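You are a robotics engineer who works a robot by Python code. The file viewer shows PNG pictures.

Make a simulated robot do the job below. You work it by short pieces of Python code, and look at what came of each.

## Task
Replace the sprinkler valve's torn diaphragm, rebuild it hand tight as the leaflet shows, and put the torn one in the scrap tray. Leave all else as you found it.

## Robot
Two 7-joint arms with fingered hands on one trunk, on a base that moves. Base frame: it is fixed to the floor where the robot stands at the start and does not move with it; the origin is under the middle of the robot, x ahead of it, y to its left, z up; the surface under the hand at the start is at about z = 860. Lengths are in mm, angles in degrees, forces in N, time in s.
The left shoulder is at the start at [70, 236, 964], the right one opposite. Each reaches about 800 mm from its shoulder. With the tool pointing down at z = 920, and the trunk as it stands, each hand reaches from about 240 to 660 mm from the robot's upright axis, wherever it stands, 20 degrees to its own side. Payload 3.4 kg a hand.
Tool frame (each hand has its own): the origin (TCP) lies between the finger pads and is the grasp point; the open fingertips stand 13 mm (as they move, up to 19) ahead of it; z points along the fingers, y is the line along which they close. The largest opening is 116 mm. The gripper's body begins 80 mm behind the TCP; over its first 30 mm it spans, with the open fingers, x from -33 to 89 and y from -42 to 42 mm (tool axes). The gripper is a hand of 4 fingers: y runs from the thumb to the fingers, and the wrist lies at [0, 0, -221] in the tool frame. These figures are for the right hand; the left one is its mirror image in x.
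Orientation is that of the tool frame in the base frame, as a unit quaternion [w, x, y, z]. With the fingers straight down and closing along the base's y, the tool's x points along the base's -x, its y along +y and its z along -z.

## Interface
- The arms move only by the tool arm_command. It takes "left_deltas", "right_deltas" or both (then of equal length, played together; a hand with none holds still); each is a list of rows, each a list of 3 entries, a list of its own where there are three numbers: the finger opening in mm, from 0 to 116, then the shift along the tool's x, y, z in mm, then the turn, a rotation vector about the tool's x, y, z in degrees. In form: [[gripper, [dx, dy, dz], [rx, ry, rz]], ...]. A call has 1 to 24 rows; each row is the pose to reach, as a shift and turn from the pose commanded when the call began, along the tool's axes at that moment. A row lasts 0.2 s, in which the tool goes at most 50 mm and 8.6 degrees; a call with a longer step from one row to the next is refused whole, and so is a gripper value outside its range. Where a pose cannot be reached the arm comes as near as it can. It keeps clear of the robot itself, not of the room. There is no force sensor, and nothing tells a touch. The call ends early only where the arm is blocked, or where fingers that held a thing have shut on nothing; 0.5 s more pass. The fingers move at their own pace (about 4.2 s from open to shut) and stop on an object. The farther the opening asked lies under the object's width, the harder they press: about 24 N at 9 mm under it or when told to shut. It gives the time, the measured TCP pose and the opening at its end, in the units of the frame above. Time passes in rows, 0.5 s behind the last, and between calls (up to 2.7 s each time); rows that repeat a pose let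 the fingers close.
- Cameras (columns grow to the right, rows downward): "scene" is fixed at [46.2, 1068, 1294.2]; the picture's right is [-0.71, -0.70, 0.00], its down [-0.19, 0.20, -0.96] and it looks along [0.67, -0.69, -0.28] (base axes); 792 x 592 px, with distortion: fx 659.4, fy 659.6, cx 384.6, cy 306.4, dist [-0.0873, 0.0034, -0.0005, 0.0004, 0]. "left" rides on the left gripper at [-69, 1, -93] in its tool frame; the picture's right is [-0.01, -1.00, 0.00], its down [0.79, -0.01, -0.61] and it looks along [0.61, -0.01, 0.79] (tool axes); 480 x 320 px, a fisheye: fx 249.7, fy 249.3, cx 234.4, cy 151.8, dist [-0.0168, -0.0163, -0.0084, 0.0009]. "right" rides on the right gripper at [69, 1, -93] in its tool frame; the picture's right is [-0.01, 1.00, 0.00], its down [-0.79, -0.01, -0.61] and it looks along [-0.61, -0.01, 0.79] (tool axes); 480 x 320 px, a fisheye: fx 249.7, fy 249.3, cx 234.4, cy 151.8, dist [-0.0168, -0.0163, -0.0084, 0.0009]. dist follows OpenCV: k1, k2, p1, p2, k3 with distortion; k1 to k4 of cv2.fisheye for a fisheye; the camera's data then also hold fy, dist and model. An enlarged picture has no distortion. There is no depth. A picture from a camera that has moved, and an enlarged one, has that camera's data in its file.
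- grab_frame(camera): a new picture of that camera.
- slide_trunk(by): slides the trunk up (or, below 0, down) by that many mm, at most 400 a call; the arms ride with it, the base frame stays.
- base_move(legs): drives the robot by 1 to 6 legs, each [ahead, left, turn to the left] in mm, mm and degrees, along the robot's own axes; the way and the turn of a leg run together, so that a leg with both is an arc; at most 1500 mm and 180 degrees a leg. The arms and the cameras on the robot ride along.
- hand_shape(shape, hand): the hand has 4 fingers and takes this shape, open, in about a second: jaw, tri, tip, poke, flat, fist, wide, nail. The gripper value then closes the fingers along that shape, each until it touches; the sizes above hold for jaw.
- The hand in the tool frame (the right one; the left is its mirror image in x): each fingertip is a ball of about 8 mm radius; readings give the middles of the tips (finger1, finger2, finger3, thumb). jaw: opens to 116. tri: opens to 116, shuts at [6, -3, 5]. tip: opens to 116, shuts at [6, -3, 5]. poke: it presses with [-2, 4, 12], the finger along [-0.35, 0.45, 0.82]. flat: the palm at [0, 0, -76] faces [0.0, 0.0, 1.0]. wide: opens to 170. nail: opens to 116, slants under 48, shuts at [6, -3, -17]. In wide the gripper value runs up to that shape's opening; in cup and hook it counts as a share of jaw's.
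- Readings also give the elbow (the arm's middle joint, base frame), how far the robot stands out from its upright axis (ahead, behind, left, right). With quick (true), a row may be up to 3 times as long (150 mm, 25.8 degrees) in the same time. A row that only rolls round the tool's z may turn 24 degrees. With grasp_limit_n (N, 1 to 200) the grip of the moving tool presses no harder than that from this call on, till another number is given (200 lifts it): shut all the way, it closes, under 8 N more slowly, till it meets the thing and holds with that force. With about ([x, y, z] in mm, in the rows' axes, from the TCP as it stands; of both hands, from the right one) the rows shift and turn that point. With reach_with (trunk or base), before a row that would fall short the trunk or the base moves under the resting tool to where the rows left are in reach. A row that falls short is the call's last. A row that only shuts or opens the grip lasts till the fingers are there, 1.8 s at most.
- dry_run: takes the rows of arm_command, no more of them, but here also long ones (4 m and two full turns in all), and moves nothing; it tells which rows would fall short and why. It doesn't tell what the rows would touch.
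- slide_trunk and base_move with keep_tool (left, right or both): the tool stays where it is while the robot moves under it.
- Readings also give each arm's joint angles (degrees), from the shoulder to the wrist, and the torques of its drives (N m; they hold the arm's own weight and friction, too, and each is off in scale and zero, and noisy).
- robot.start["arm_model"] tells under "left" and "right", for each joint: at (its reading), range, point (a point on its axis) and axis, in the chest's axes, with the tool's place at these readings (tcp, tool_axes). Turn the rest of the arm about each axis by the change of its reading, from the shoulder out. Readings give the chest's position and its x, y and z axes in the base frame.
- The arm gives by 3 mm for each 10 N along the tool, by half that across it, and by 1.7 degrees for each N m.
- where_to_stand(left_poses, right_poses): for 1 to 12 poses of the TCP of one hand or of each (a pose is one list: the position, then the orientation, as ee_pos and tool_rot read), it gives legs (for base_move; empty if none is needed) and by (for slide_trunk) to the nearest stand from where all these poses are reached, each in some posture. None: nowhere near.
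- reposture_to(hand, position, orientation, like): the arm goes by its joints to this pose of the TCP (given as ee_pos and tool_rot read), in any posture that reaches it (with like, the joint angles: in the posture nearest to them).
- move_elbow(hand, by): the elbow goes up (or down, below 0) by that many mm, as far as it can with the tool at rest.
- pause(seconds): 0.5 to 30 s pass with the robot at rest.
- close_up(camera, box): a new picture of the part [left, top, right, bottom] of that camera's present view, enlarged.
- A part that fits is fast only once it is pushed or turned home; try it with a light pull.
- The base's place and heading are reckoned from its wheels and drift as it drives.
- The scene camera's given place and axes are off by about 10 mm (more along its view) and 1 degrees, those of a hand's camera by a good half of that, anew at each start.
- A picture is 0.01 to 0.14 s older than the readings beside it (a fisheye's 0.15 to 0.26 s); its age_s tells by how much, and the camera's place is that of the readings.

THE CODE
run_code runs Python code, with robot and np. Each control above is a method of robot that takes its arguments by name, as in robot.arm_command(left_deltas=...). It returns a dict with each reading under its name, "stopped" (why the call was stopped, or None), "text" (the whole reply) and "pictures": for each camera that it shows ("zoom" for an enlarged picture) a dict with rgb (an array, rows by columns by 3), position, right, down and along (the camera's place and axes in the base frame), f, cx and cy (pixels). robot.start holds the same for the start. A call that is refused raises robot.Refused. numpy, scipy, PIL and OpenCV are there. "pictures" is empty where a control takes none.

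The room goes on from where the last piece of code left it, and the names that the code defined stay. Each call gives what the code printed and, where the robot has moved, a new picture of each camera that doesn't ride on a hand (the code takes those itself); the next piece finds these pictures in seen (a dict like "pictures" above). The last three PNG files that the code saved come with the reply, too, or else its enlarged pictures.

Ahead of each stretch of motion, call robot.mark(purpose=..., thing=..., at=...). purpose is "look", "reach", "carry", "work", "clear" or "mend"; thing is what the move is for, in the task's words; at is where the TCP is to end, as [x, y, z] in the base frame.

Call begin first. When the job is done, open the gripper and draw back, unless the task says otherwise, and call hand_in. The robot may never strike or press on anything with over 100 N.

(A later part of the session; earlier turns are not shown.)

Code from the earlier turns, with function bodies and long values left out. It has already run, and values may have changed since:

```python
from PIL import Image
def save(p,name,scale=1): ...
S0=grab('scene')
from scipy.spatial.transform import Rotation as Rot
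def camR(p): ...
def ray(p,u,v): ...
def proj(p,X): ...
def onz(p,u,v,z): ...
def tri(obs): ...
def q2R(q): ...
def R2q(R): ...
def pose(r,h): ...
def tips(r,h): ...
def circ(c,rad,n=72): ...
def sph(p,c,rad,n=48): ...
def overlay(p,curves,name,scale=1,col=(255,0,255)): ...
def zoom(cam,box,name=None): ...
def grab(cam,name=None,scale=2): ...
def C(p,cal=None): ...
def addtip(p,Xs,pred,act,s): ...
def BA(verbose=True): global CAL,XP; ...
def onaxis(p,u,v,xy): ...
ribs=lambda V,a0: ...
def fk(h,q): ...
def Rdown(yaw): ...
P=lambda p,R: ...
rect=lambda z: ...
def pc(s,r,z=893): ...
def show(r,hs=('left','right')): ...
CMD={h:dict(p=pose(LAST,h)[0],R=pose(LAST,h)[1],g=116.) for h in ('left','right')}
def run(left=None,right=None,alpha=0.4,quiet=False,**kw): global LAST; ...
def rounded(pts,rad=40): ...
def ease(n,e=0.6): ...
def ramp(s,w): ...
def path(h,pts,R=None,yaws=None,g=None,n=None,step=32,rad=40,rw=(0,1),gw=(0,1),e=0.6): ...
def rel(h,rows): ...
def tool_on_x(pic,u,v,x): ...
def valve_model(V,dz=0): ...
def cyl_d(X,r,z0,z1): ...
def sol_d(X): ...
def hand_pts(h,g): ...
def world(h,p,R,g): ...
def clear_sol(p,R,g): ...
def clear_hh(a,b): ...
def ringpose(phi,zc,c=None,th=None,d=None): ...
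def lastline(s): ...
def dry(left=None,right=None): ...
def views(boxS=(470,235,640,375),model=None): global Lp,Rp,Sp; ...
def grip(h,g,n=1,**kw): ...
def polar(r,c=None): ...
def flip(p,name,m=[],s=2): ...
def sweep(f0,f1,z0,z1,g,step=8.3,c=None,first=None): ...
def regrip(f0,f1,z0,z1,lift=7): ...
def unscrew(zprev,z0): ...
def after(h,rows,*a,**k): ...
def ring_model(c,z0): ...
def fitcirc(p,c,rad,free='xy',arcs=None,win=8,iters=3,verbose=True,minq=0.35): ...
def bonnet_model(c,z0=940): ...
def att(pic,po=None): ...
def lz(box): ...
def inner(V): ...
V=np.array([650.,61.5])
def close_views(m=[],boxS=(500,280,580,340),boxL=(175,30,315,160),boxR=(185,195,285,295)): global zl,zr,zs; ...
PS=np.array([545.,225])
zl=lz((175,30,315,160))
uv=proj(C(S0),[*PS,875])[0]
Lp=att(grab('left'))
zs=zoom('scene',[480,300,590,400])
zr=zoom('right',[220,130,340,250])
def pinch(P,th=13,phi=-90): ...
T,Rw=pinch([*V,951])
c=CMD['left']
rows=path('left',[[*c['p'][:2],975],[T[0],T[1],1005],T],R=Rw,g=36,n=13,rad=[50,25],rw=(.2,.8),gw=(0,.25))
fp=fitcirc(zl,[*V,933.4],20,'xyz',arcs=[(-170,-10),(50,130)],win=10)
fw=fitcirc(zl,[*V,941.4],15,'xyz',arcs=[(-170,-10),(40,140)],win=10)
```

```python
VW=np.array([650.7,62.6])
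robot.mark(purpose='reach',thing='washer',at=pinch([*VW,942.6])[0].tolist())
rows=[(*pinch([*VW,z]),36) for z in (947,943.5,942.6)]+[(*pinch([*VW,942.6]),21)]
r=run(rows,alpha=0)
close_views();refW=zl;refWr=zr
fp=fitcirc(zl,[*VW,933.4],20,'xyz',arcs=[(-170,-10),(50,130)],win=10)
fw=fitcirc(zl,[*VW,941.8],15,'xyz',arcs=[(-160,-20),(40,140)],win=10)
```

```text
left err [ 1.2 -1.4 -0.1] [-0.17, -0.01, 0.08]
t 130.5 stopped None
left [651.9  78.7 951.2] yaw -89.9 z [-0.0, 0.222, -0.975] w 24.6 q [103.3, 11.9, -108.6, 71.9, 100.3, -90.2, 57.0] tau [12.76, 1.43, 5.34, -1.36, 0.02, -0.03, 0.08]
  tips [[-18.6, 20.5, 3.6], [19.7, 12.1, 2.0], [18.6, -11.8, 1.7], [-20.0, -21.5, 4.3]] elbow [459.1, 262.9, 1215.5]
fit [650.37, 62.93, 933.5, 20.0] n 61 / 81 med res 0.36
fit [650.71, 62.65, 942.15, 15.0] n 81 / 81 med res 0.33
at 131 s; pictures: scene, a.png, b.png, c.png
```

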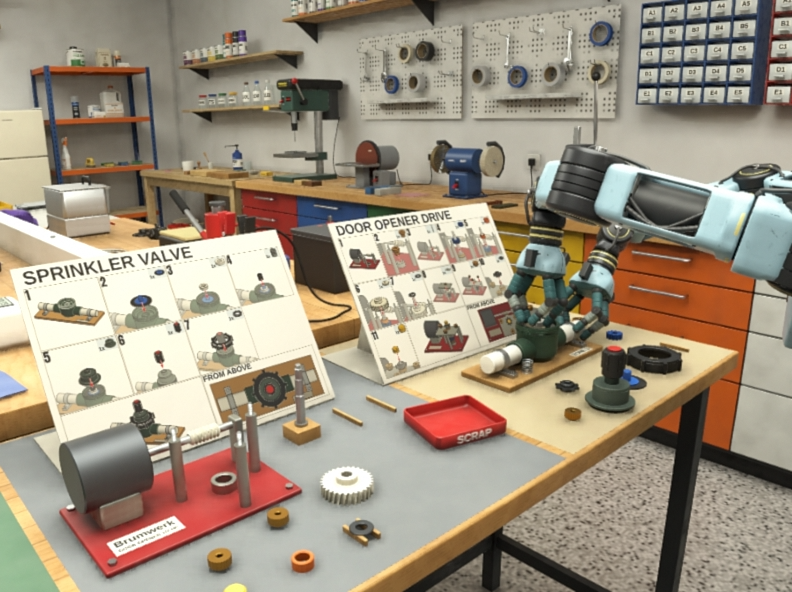

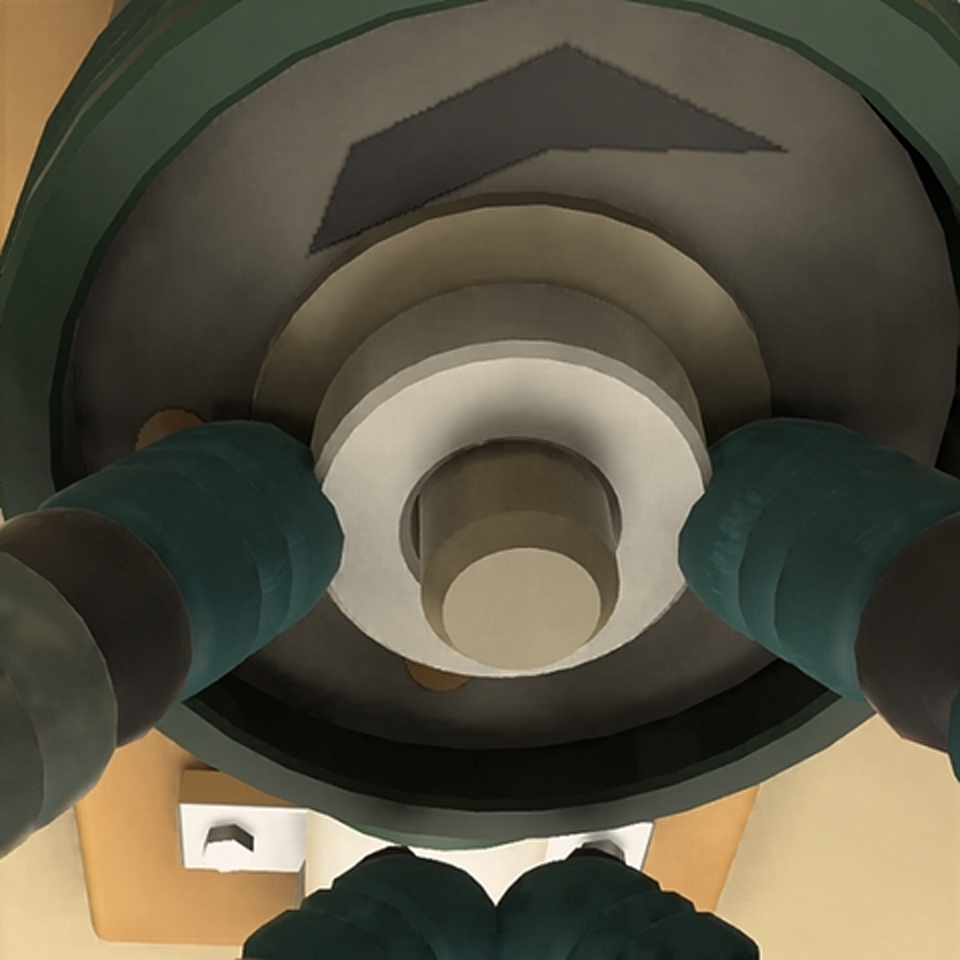

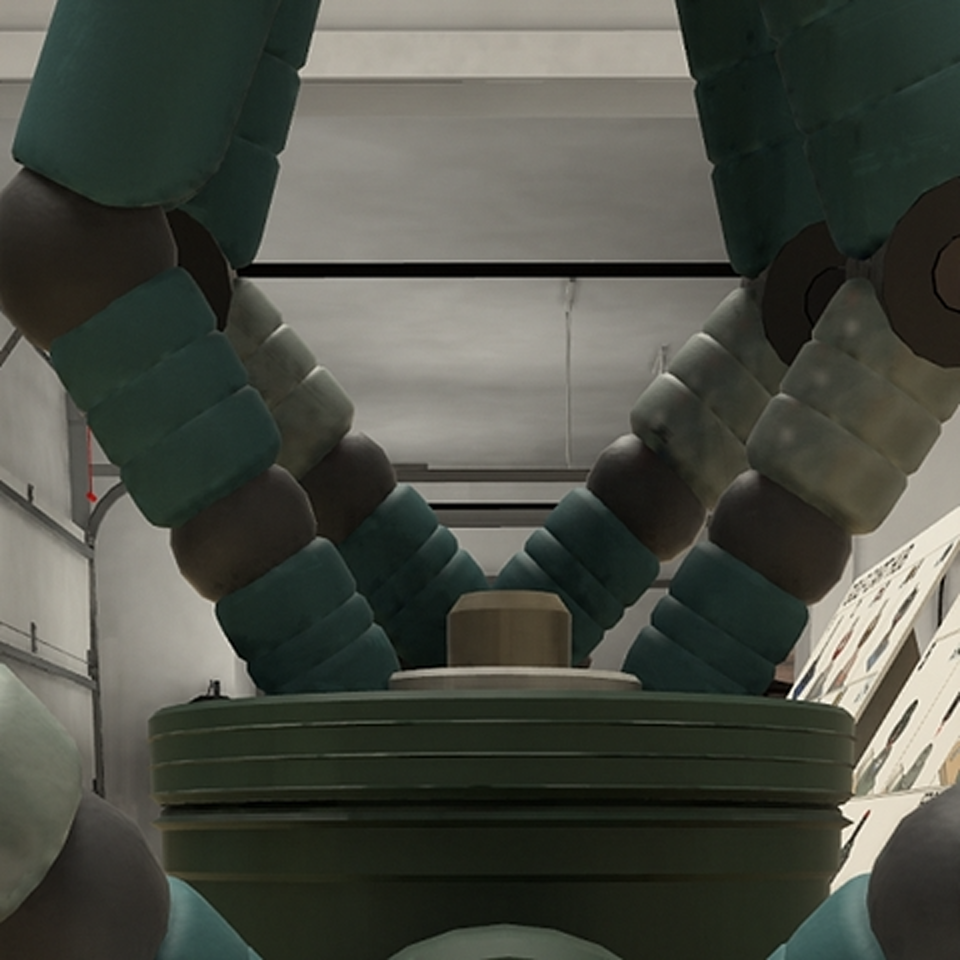

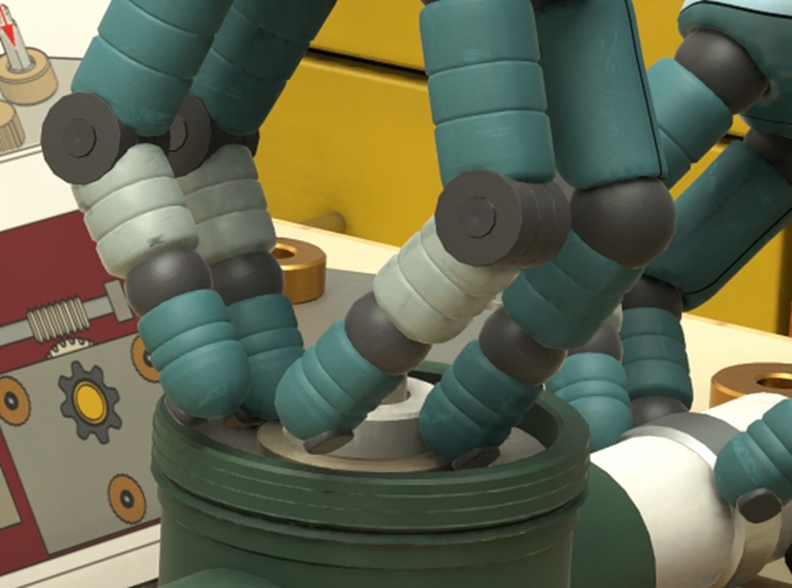

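```python
robot.mark(purpose='carry',thing='washer to the table',at=pinch([*VW,975])[0].tolist())
q=VW+[-0.7,0]
rows=[(*pinch([*q,z]),8) for z in (944.5,949,956,965,975)]
r=run(rows,alpha=0.1)
close_views(boxS=(500,265,580,340),boxR=(175,200,295,320))
```

```text
left err [ 0.6 -1.7 -0.2] [-0.17, -0.01, 0.08]
t 132.2 stopped None
left [650.6  78.4 983.5] yaw -89.9 z [-0.0, 0.222, -0.975] w 21.8 q [105.8, 12.3, -106.3, 71.6, 101.6, -93.8, 56.3] tau [13.03, 0.67, 5.48, -1.83, 0.02, -0.11, 0.06]
  tips [[-18.9, 19.1, 3.9], [18.6, 6.1, -0.8], [18.9, -6.6, 0.1], [-18.8, -20.5, 3.6]] elbow [455.7, 264.2, 1226.4]
at 132 s; pictures: scene, a.png, b.png, c.png
```

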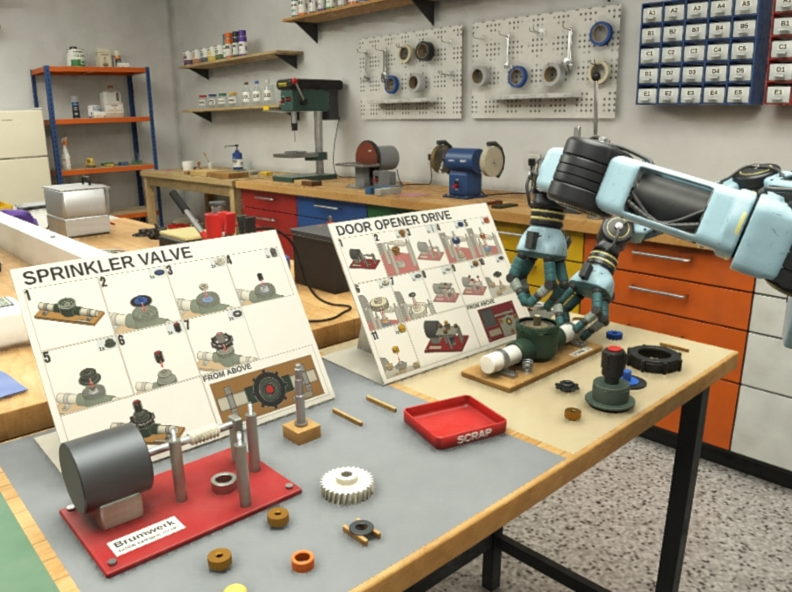

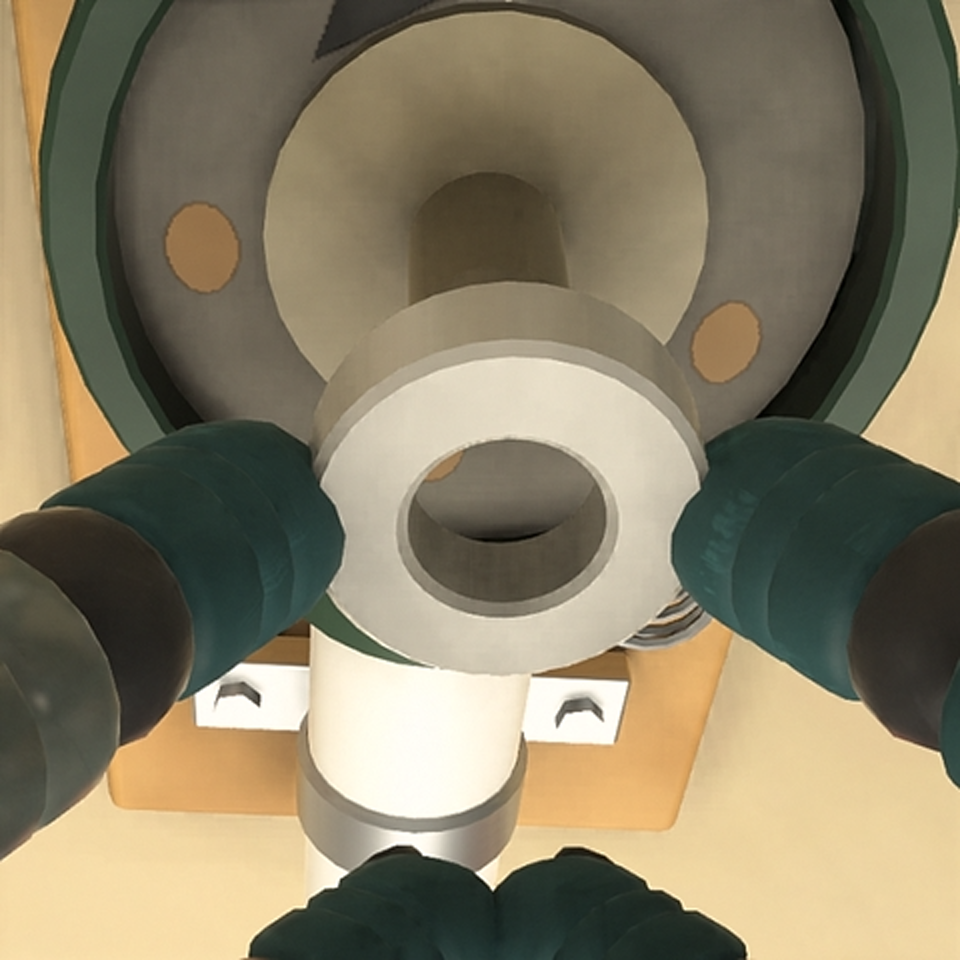

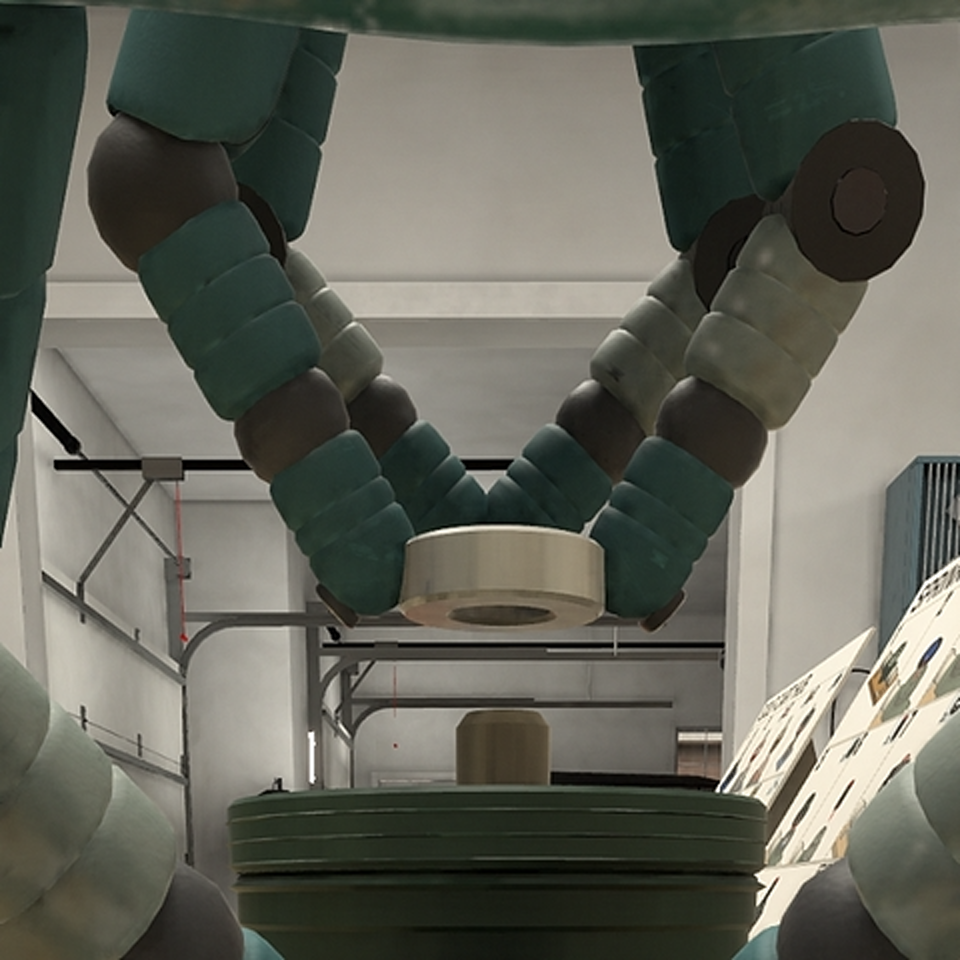

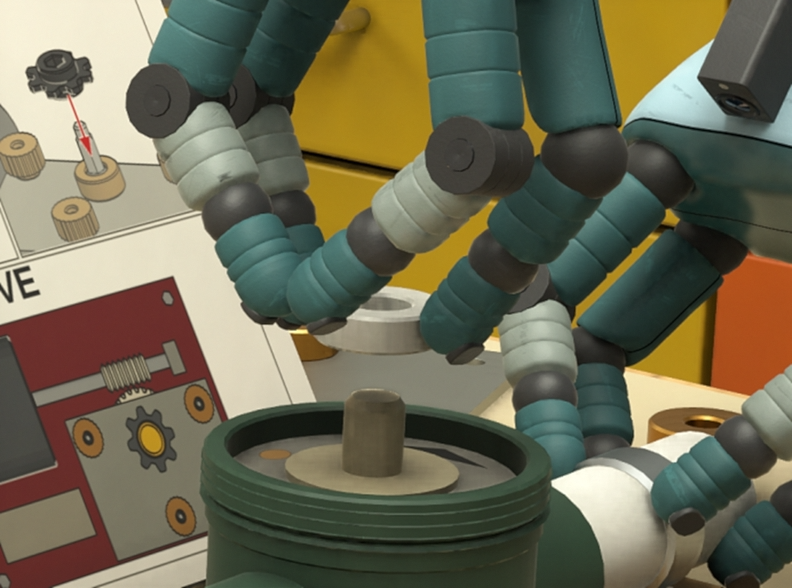

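```python
refW2=zl;refW2r=zr
fpo=fitcirc(zl,[*VW,933.4],20,'xyz',arcs=[(-200,20)],win=10)
PW=np.array([545.,225])
T,_=pinch([*PW,877])
robot.mark(purpose='carry',thing='washer to the table',at=pinch([*PW,871])[0].tolist())
rows=path('left',[[T[0],T[1],965],T],n=11,rad=55)+[(*pinch([*PW,871.2]),8)]
r=run(rows,alpha=0.1)
zl=lz((175,30,315,160))
fw=fitcirc(zl,[*PW,870.5],15,'xyz',arcs=[(-160,-20),(40,140)],win=10);overlay(zl,[circ(fw[:3],15)],'a.png',2)
def szoom(X,w=45,h=33):
    uv=proj(C(S0),X)[0];return zoom('scene',[uv[0]-w,uv[1]-h,uv[0]+w,uv[1]+h])
zs=szoom([*PW,880]);overlay(C(zs),[],'c.png')
```

```text
fit [650.39, 62.93, 933.74, 20.0] n 74 / 74 med res 0.13
left err [-0.3  0.1 -1.5] [-0.17, -0.01, 0.08]
t 135.2 stopped None
left [544.7 242.6 878.4] yaw -89.9 z [-0.0, 0.222, -0.975] w 20.6 q [105.6, 50.5, -119.8, 114.8, 85.6, -81.4, 63.2] tau [9.26, -0.22, 5.89, -0.21, 0.01, -0.05, 0.07]
  tips [[-18.9, 19.1, 3.9], [19.2, 6.0, 0.8], [18.9, -6.6, 0.1], [-18.1, -20.0, 4.1]] elbow [380.2, 429.6, 1198.7]
fit [545.04, 225.12, 870.83, 15.0] n 81 / 81 med res 0.31
at 135 s; pictures: scene, a.png, c.png
```

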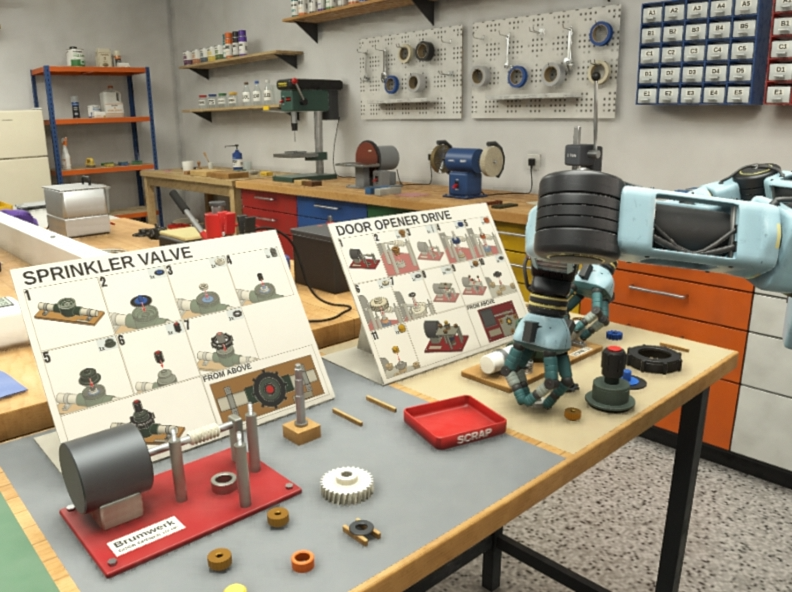

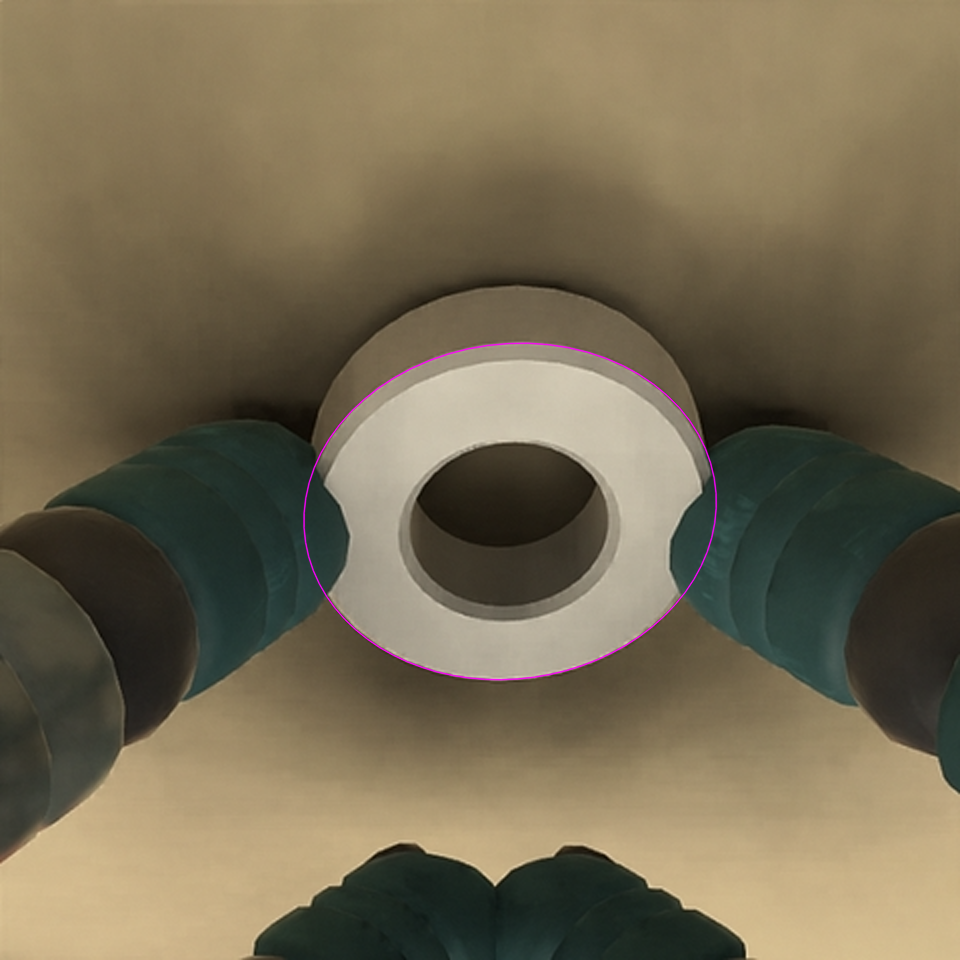

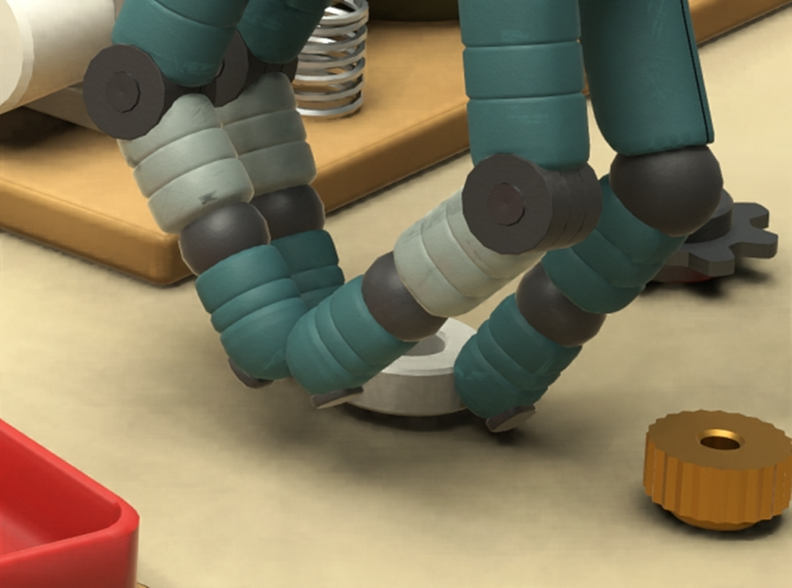

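```python
robot.mark(purpose='clear',thing='washer',at=CMD['left']['p'].tolist())
r=grip('left',40)
zl=lz((175,30,315,160));refWt=zl
fw=fitcirc(zl,[*PW,868.3],15,'xyz',arcs=[(-180,0),(20,160)],win=14);overlay(zl,[circ(fw[:3],15)],'d.png',2)
t=np.array(r['left_fingertips'])
if t[0,1]-t[3,1]-16>32:
    VD=np.array([650.4,62.6])
    T,_=pinch([*VD,958])
    robot.mark(purpose='reach',thing='torn diaphragm',at=pinch([*VD,945])[0].tolist())
    c=CMD['left']
    rows=path('left',[[*c['p'][:2],975],[T[0],T[1],1000],T],g=28,n=13,rad=[50,25],gw=(.25,.6))
    r=run(rows,alpha=0.1)
    close_views()
    fp=fitcirc(zl,[*VD,933.6],20,'xyz',arcs=[(-190,10)],win=10)
    Image.fromarray(np.hstack([overlay(refWt,[circ(fw[:3],15)],None),overlay(zl,[circ(fp[:3],20)],None)])).save('a.png')
```

```text
left err [-0.1  0.1 -1.1] [-0.15, -0.01, 0.07]
t 136.7 stopped None
left [544.9 242.6 878.6] yaw -89.9 z [-0.0, 0.222, -0.975] w 39.4 q [105.6, 50.5, -119.7, 114.8, 85.6, -81.4, 63.1] tau [9.31, -0.67, 5.78, -0.37, 0.06, -0.08, 0.07]
  tips [[-19.5, 28.4, 4.6], [18.4, 26.6, 5.5], [19.0, -27.1, 4.7], [-17.9, -28.0, 4.8]] elbow [380.9, 433.4, 1198.7]
fit [545.26, 225.39, 866.62, 15.0] n 107 / 107 med res 0.17
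left err [-0.3  0.9 -1.2] [-0.15, -0.01, 0.07]
t 140.1 stopped None
left [650.1  81.  965.5] yaw -89.9 z [-0.0, 0.222, -0.975] w 27.1 q [104.8, 12.5, -107.7, 72.2, 101.1, -91.9, 56.7] tau [13.28, 1.44, 5.89, -1.6, 0.05, -0.07, 0.1]
  tips [[-18.9, 22.4, 5.6], [19.6, 22.3, 5.0], [18.9, -21.9, 4.8], [-18.2, -21.4, 6.0]] elbow [458.0, 266.1, 1221.3]
fit [650.22, 61.11, 933.07, 20.0] n 67 / 67 med res 0.17
at 140 s; pictures: scene, b.png, c.png, a.png
```

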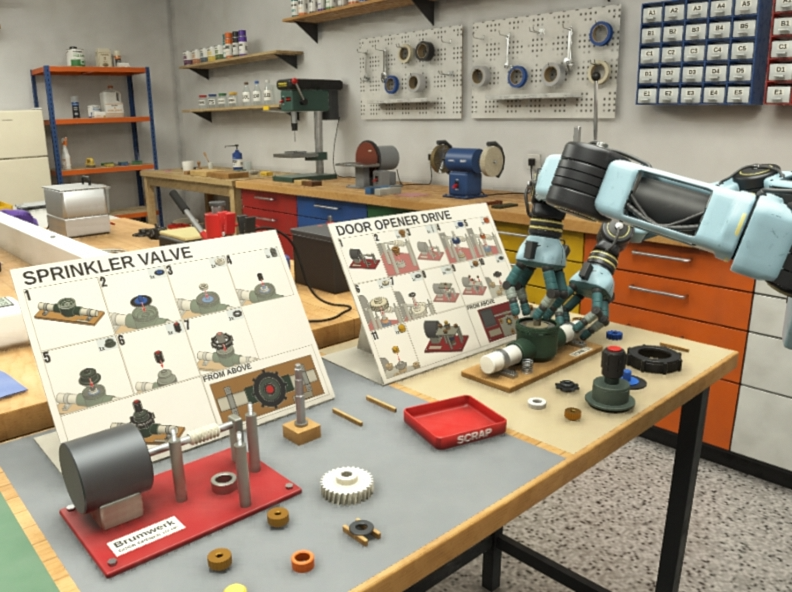

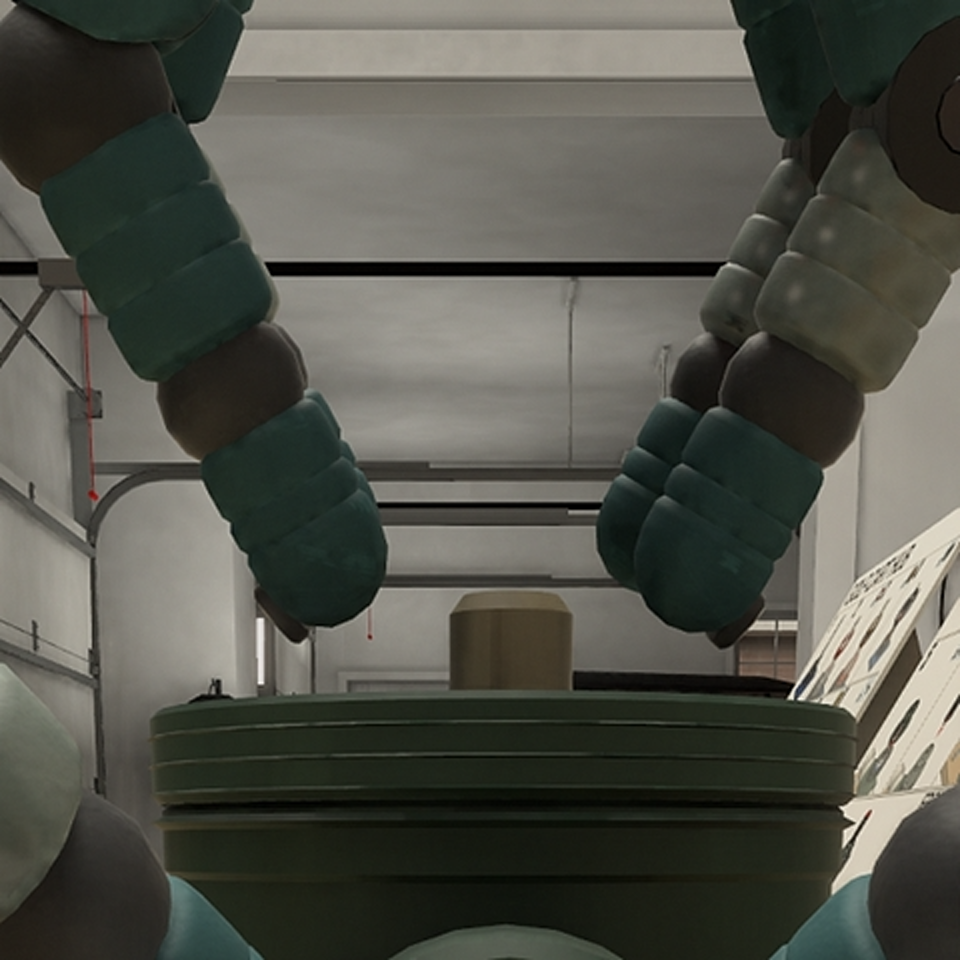

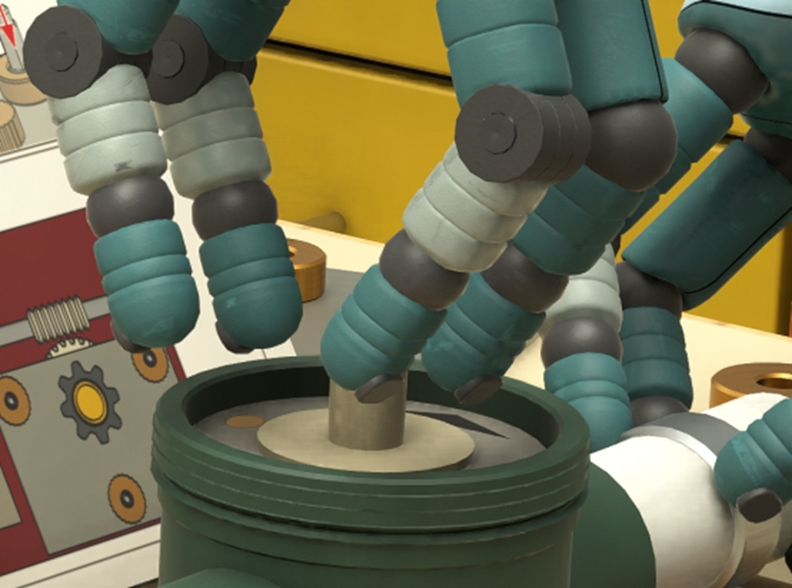

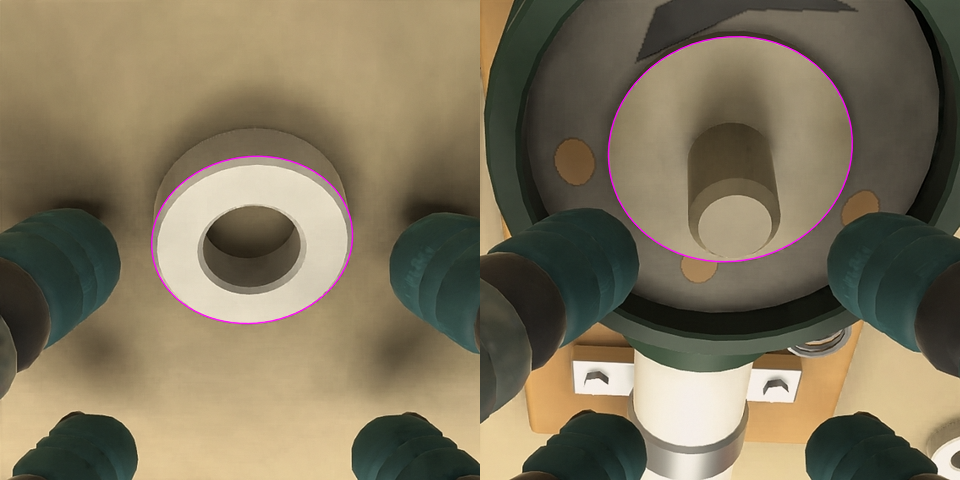

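```python
VD=np.array([650.2,61.1])
robot.mark(purpose='reach',thing='torn diaphragm',at=pinch([*VD,945.3])[0].tolist())
rows=[(*pinch([*VD,z]),28) for z in (952,947,945.3)]+[(*pinch([*VD,945.3]),0)]
r=run(rows,alpha=0)
refD=lz((175,30,315,160));refDr=zoom('right',(185,195,285,295))
fp=fitcirc(refD,[*VD,933.3],20,'xyz',arcs=[(-170,-10)],win=10)
t=np.array(r['left_fingertips'])
if not r['stopped'] and 6<t[0,1]-t[3,1]-16<15:
    robot.mark(purpose='carry',thing='torn diaphragm to the scrap tray',at=pinch([*VD,980])[0].tolist())
    r=run([(*pinch([VD[0]-.6,VD[1],z]),0) for z in (948,953,960,970,980)],alpha=0.1)
close_views(boxS=(500,265,580,340),boxR=(175,200,295,320),boxL=(155,10,335,190))
```

```text
left err [-0.8  0.9 -0.4] [-0.17, -0.01, 0.08]
t 143.0 stopped None
left [649.4  79.5 953.6] yaw -89.9 z [-0.0, 0.222, -0.975] w 9.0 q [103.3, 12.0, -108.1, 72.0, 100.2, -90.8, 57.2] tau [13.06, 1.06, 5.67, -1.59, 0.04, -0.08, 0.08]
  tips [[-19.1, 13.4, 4.3], [19.2, 4.3, 3.9], [19.5, -6.3, 4.3], [-18.0, -12.8, 2.8]] elbow [457.5, 264.5, 1212.9]
fit [650.0, 62.29, 934.0, 20.0] n 49 / 54 med res 0.19
left err [-1.5 -0.6 -0.7] [-0.17, -0.01, 0.08]
t 144.7 stopped None
left [648.1  78.  988. ] yaw -89.9 z [-0.0, 0.222, -0.975] w 8.0 q [106.9, 12.0, -106.9, 71.7, 102.7, -93.8, 56.4] tau [12.88, 0.73, 5.54, -2.03, 0.06, -0.12, 0.06]
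  tips [[-19.3, 12.2, 4.9], [18.5, 3.0, 4.5], [18.3, -6.1, 3.6], [-19.6, -11.5, 2.5]] elbow [453.2, 265.1, 1230.7]
at 145 s; pictures: scene, a.png, b.png, c.png
```

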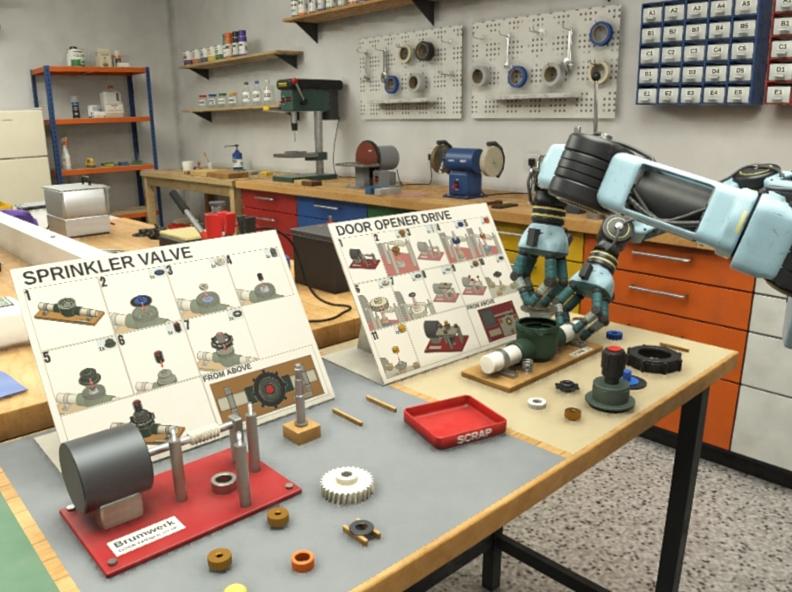

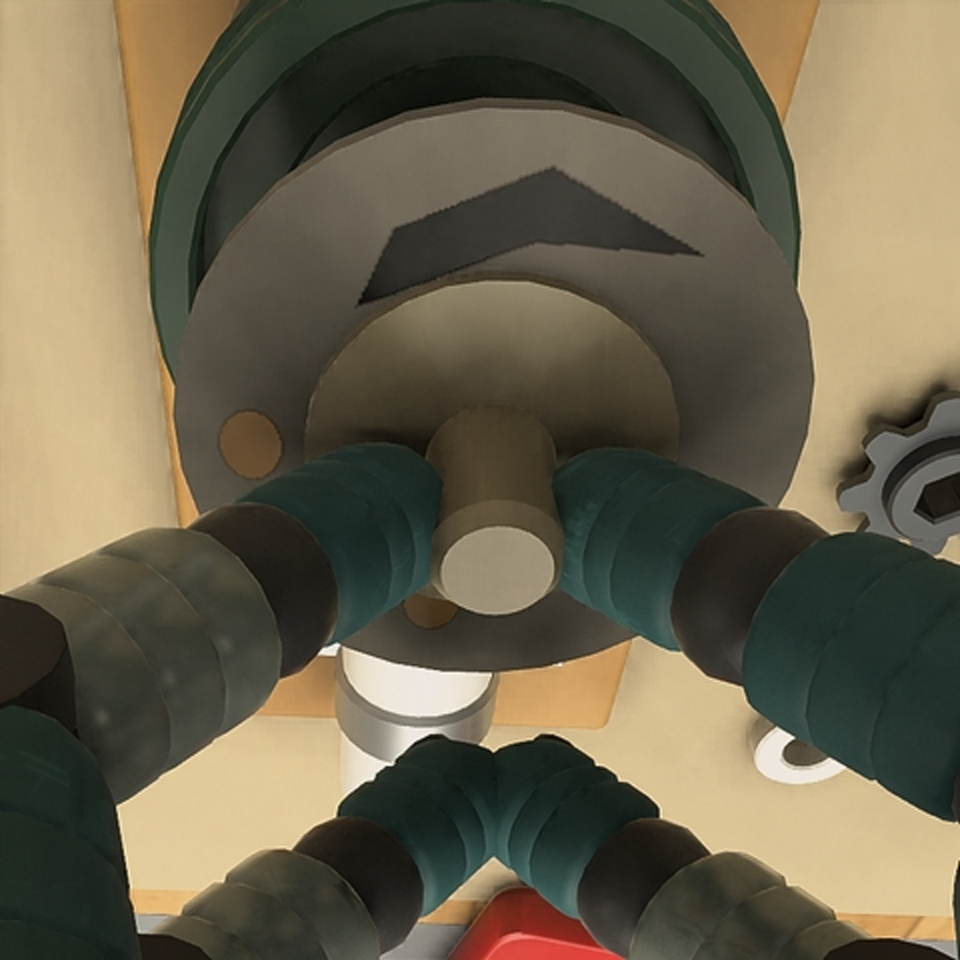

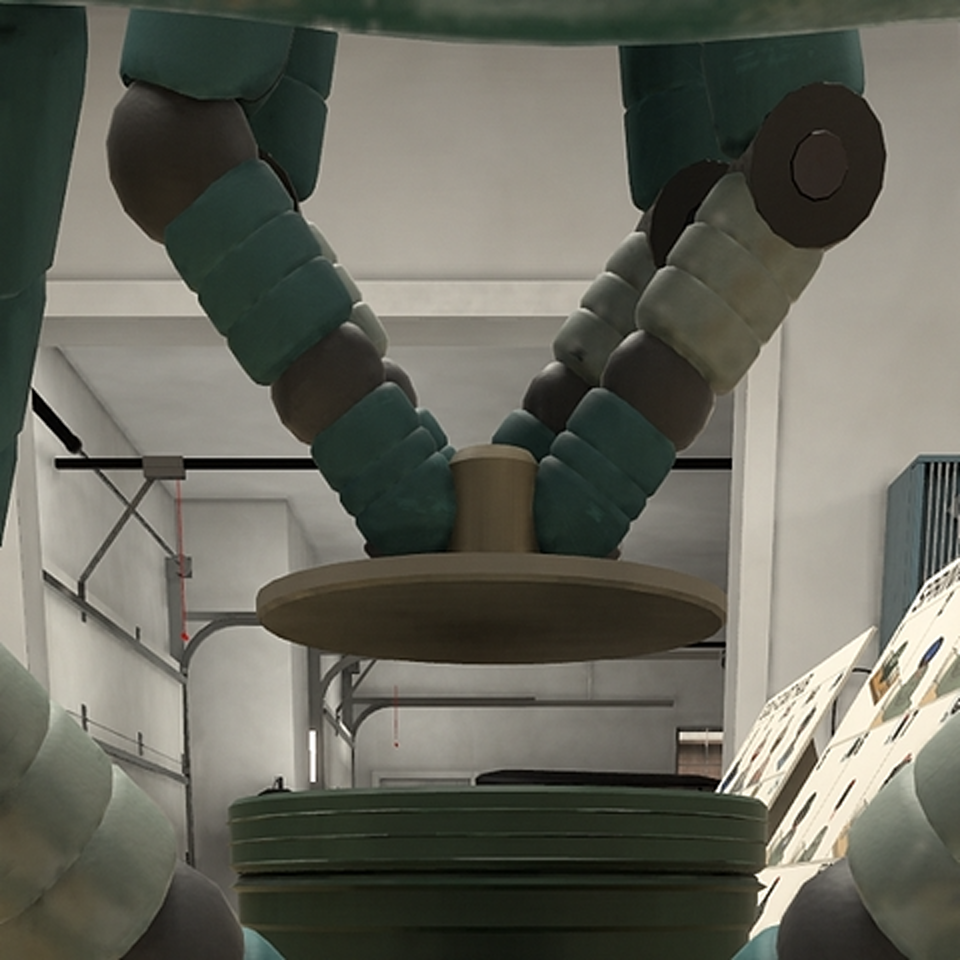

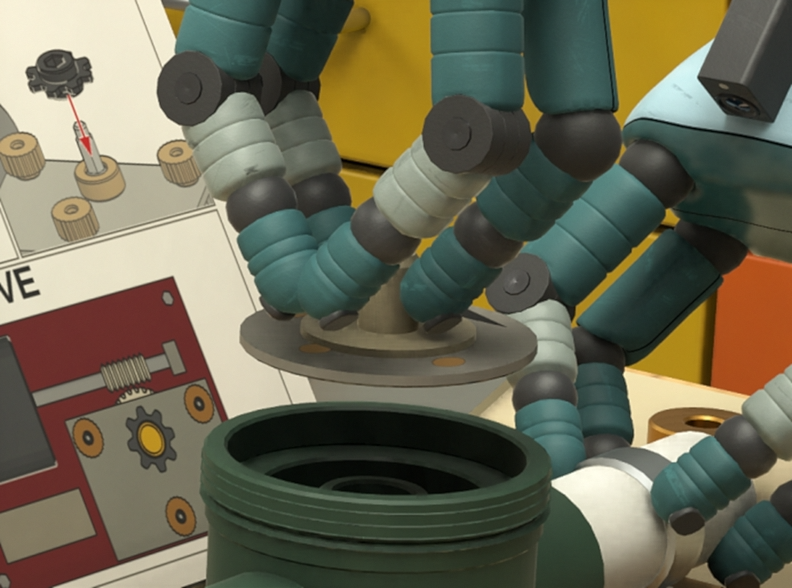

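```python
refD2=zl;refD2r=zr;refD2s=zs
PT=np.array([591.,369])
T,_=pinch([*PT,886])
robot.mark(purpose='carry',thing='torn diaphragm to the scrap tray',at=pinch([*PT,879.5])[0].tolist())
rows=path('left',[[T[0],T[1],965],T],n=14,rad=50)+[(*pinch([*PT,879.5]),0)]
r=run(rows,alpha=0.1)
Lp=att(grab('left'));save(Lp,'a.png',2)
zs=szoom([*PT,890],70,50);save(zs,'c.png')
save(zoom('scene',[505,295,575,345]),'b.png')
```

```text
left err [ 1.3 -1.   1.2] [-0.17, -0.01, 0.08]
t 149.2 stopped None
left [592.3 385.5 889.4] yaw -89.9 z [-0.0, 0.222, -0.975] w 8.0 q [106.8, 64.8, -120.4, 100.3, 83.5, -81.2, 35.5] tau [8.58, -2.18, 6.41, -0.86, 0.05, -0.04, 0.07]
  tips [[-19.6, 12.4, 3.0], [18.5, 3.0, 4.5], [18.3, -6.1, 3.6], [-18.4, -10.8, 2.8]] elbow [329.1, 471.2, 1189.0]
at 149 s; pictures: scene, a.png, c.png, b.png
```

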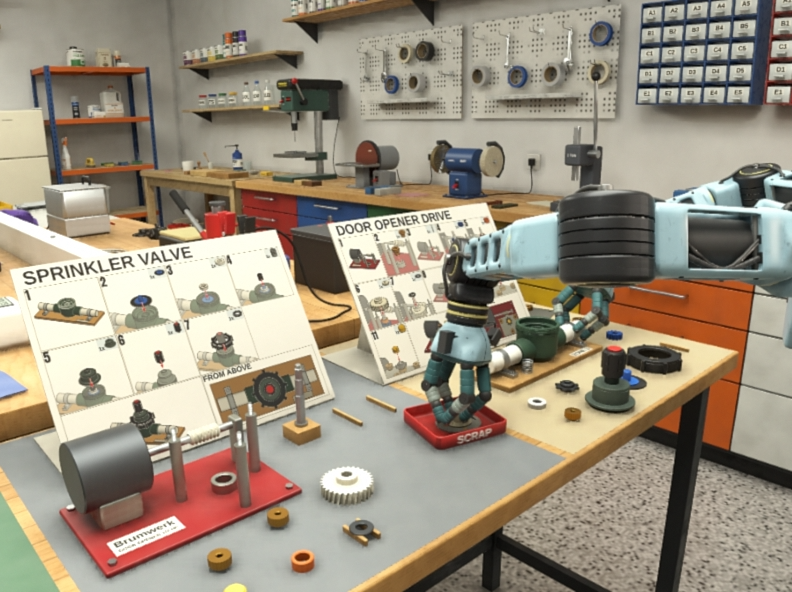

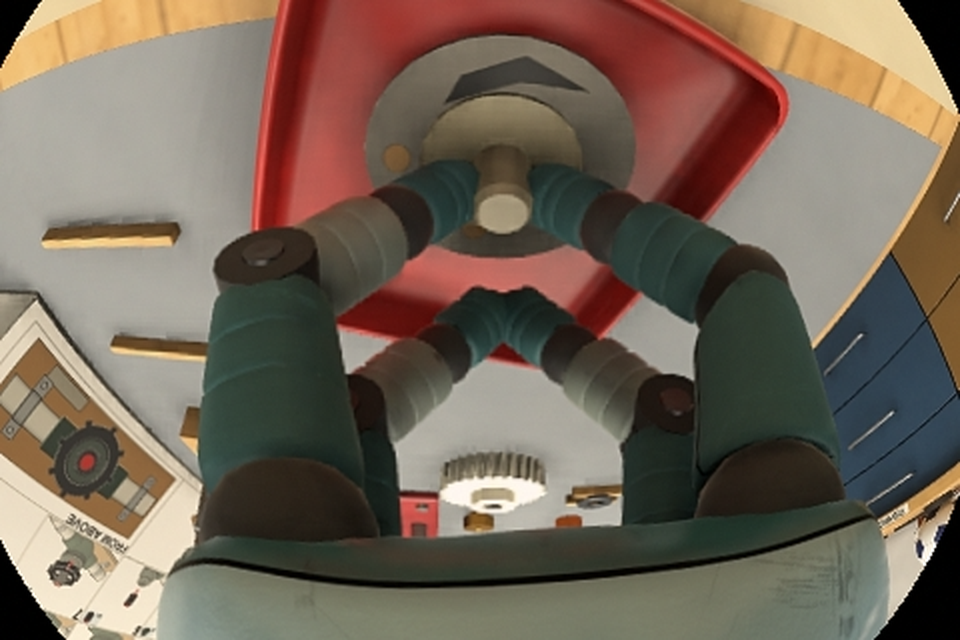

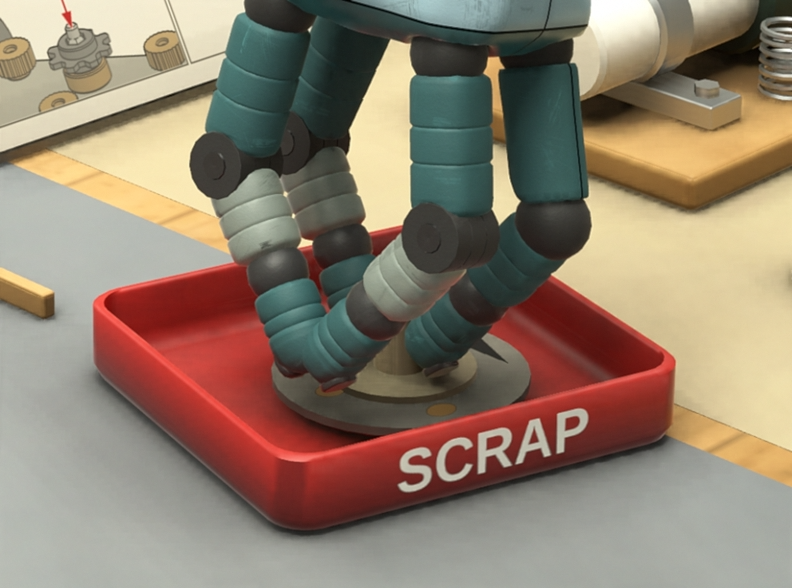

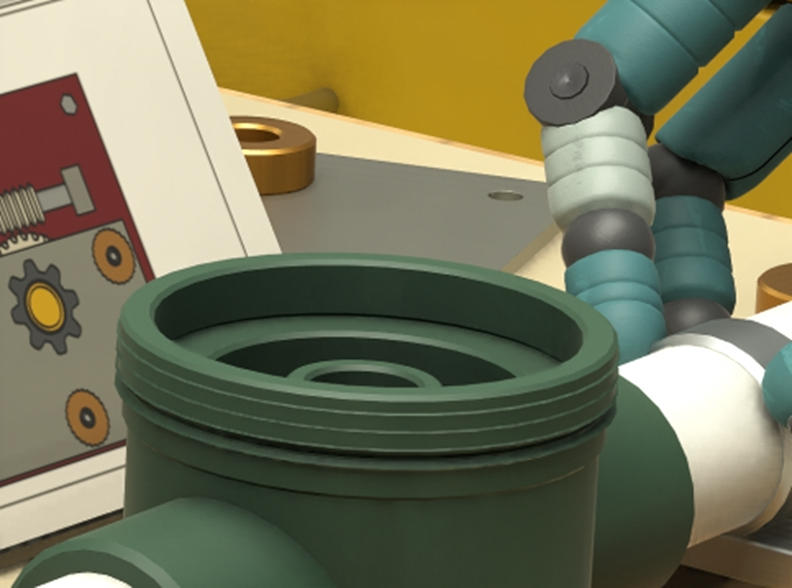

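```python
robot.mark(purpose='clear',thing='torn diaphragm',at=CMD['left']['p'].tolist())
r=run([(*pinch([*PT,878.5]),0),(*pinch([*PT,878.5]),30)],alpha=0)
t=np.array(r['left_fingertips'])
if t[0,1]-t[3,1]-16>20:
    PD=np.array([479.,38.5])
    T,_=pinch([*PD,890]);c=CMD['left']
    robot.mark(purpose='reach',thing='new diaphragm',at=pinch([*PD,875])[0].tolist())
    rows=path('left',[[*c['p'][:2],965],[555,150,1000],[T[0],T[1],975],T],g=28,n=16,rad=[50,60,35],gw=(.3,.35))
    rows=[(p,R,30) for p,R,g in rows]
    r=run(rows,alpha=0.1)
    zl=lz((165,15,325,175))
    fp=fitcirc(zl,[*PD,863.5],20,'xyz',arcs=[(-190,10)],win=16,iters=4)
    ft=fitcirc(zl,[*fp[:2],fp[2]+18],5.1,'xyr',win=6)
    overlay(zl,[circ(f[:3],f[3]) for f in (fp,ft)],'a.png',2)
    save(szoom([*PD,890],70,50),'c.png')
```

```text
left err [0.8 0.2 0.8] [-0.17, -0.01, 0.08]
t 150.9 stopped None
left [591.8 386.7 888. ] yaw -89.9 z [-0.0, 0.222, -0.975] w 30.3 q [106.6, 64.8, -120.4, 100.2, 83.4, -81.0, 35.5] tau [9.21, -1.35, 6.2, -0.52, -0.01, -0.04, 0.05]
  tips [[-19.5, 23.2, 5.3], [19.2, 23.5, 5.6], [19.1, -23.5, 4.2], [-17.5, -22.9, 5.5]] elbow [329.1, 471.2, 1189.0]
left err [-1.5 -0.1  0.8] [-0.17, -0.01, 0.08]
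t 154.9 stopped None
left [477.5  55.9 899.5] yaw -89.9 z [-0.0, 0.222, -0.975] w 30.3 q [105.2, 17.4, -111.6, 112.7, 97.6, -82.0, 91.3] tau [9.98, 1.54, 5.82, -0.69, 0.13, -0.09, 0.08]
  tips [[-19.5, 23.2, 5.3], [19.2, 23.5, 5.6], [19.1, -23.5, 4.2], [-17.5, -22.9, 5.5]] elbow [453.7, 291.7, 1222.7]
fit [481.35, 39.87, 862.76, 20.0] n 67 / 67 med res 0.03
fit [481.32, 40.2, 880.76, 5.83] n 101 / 120 med res 0.51
at 155 s; pictures: scene, a.png, c.png
```

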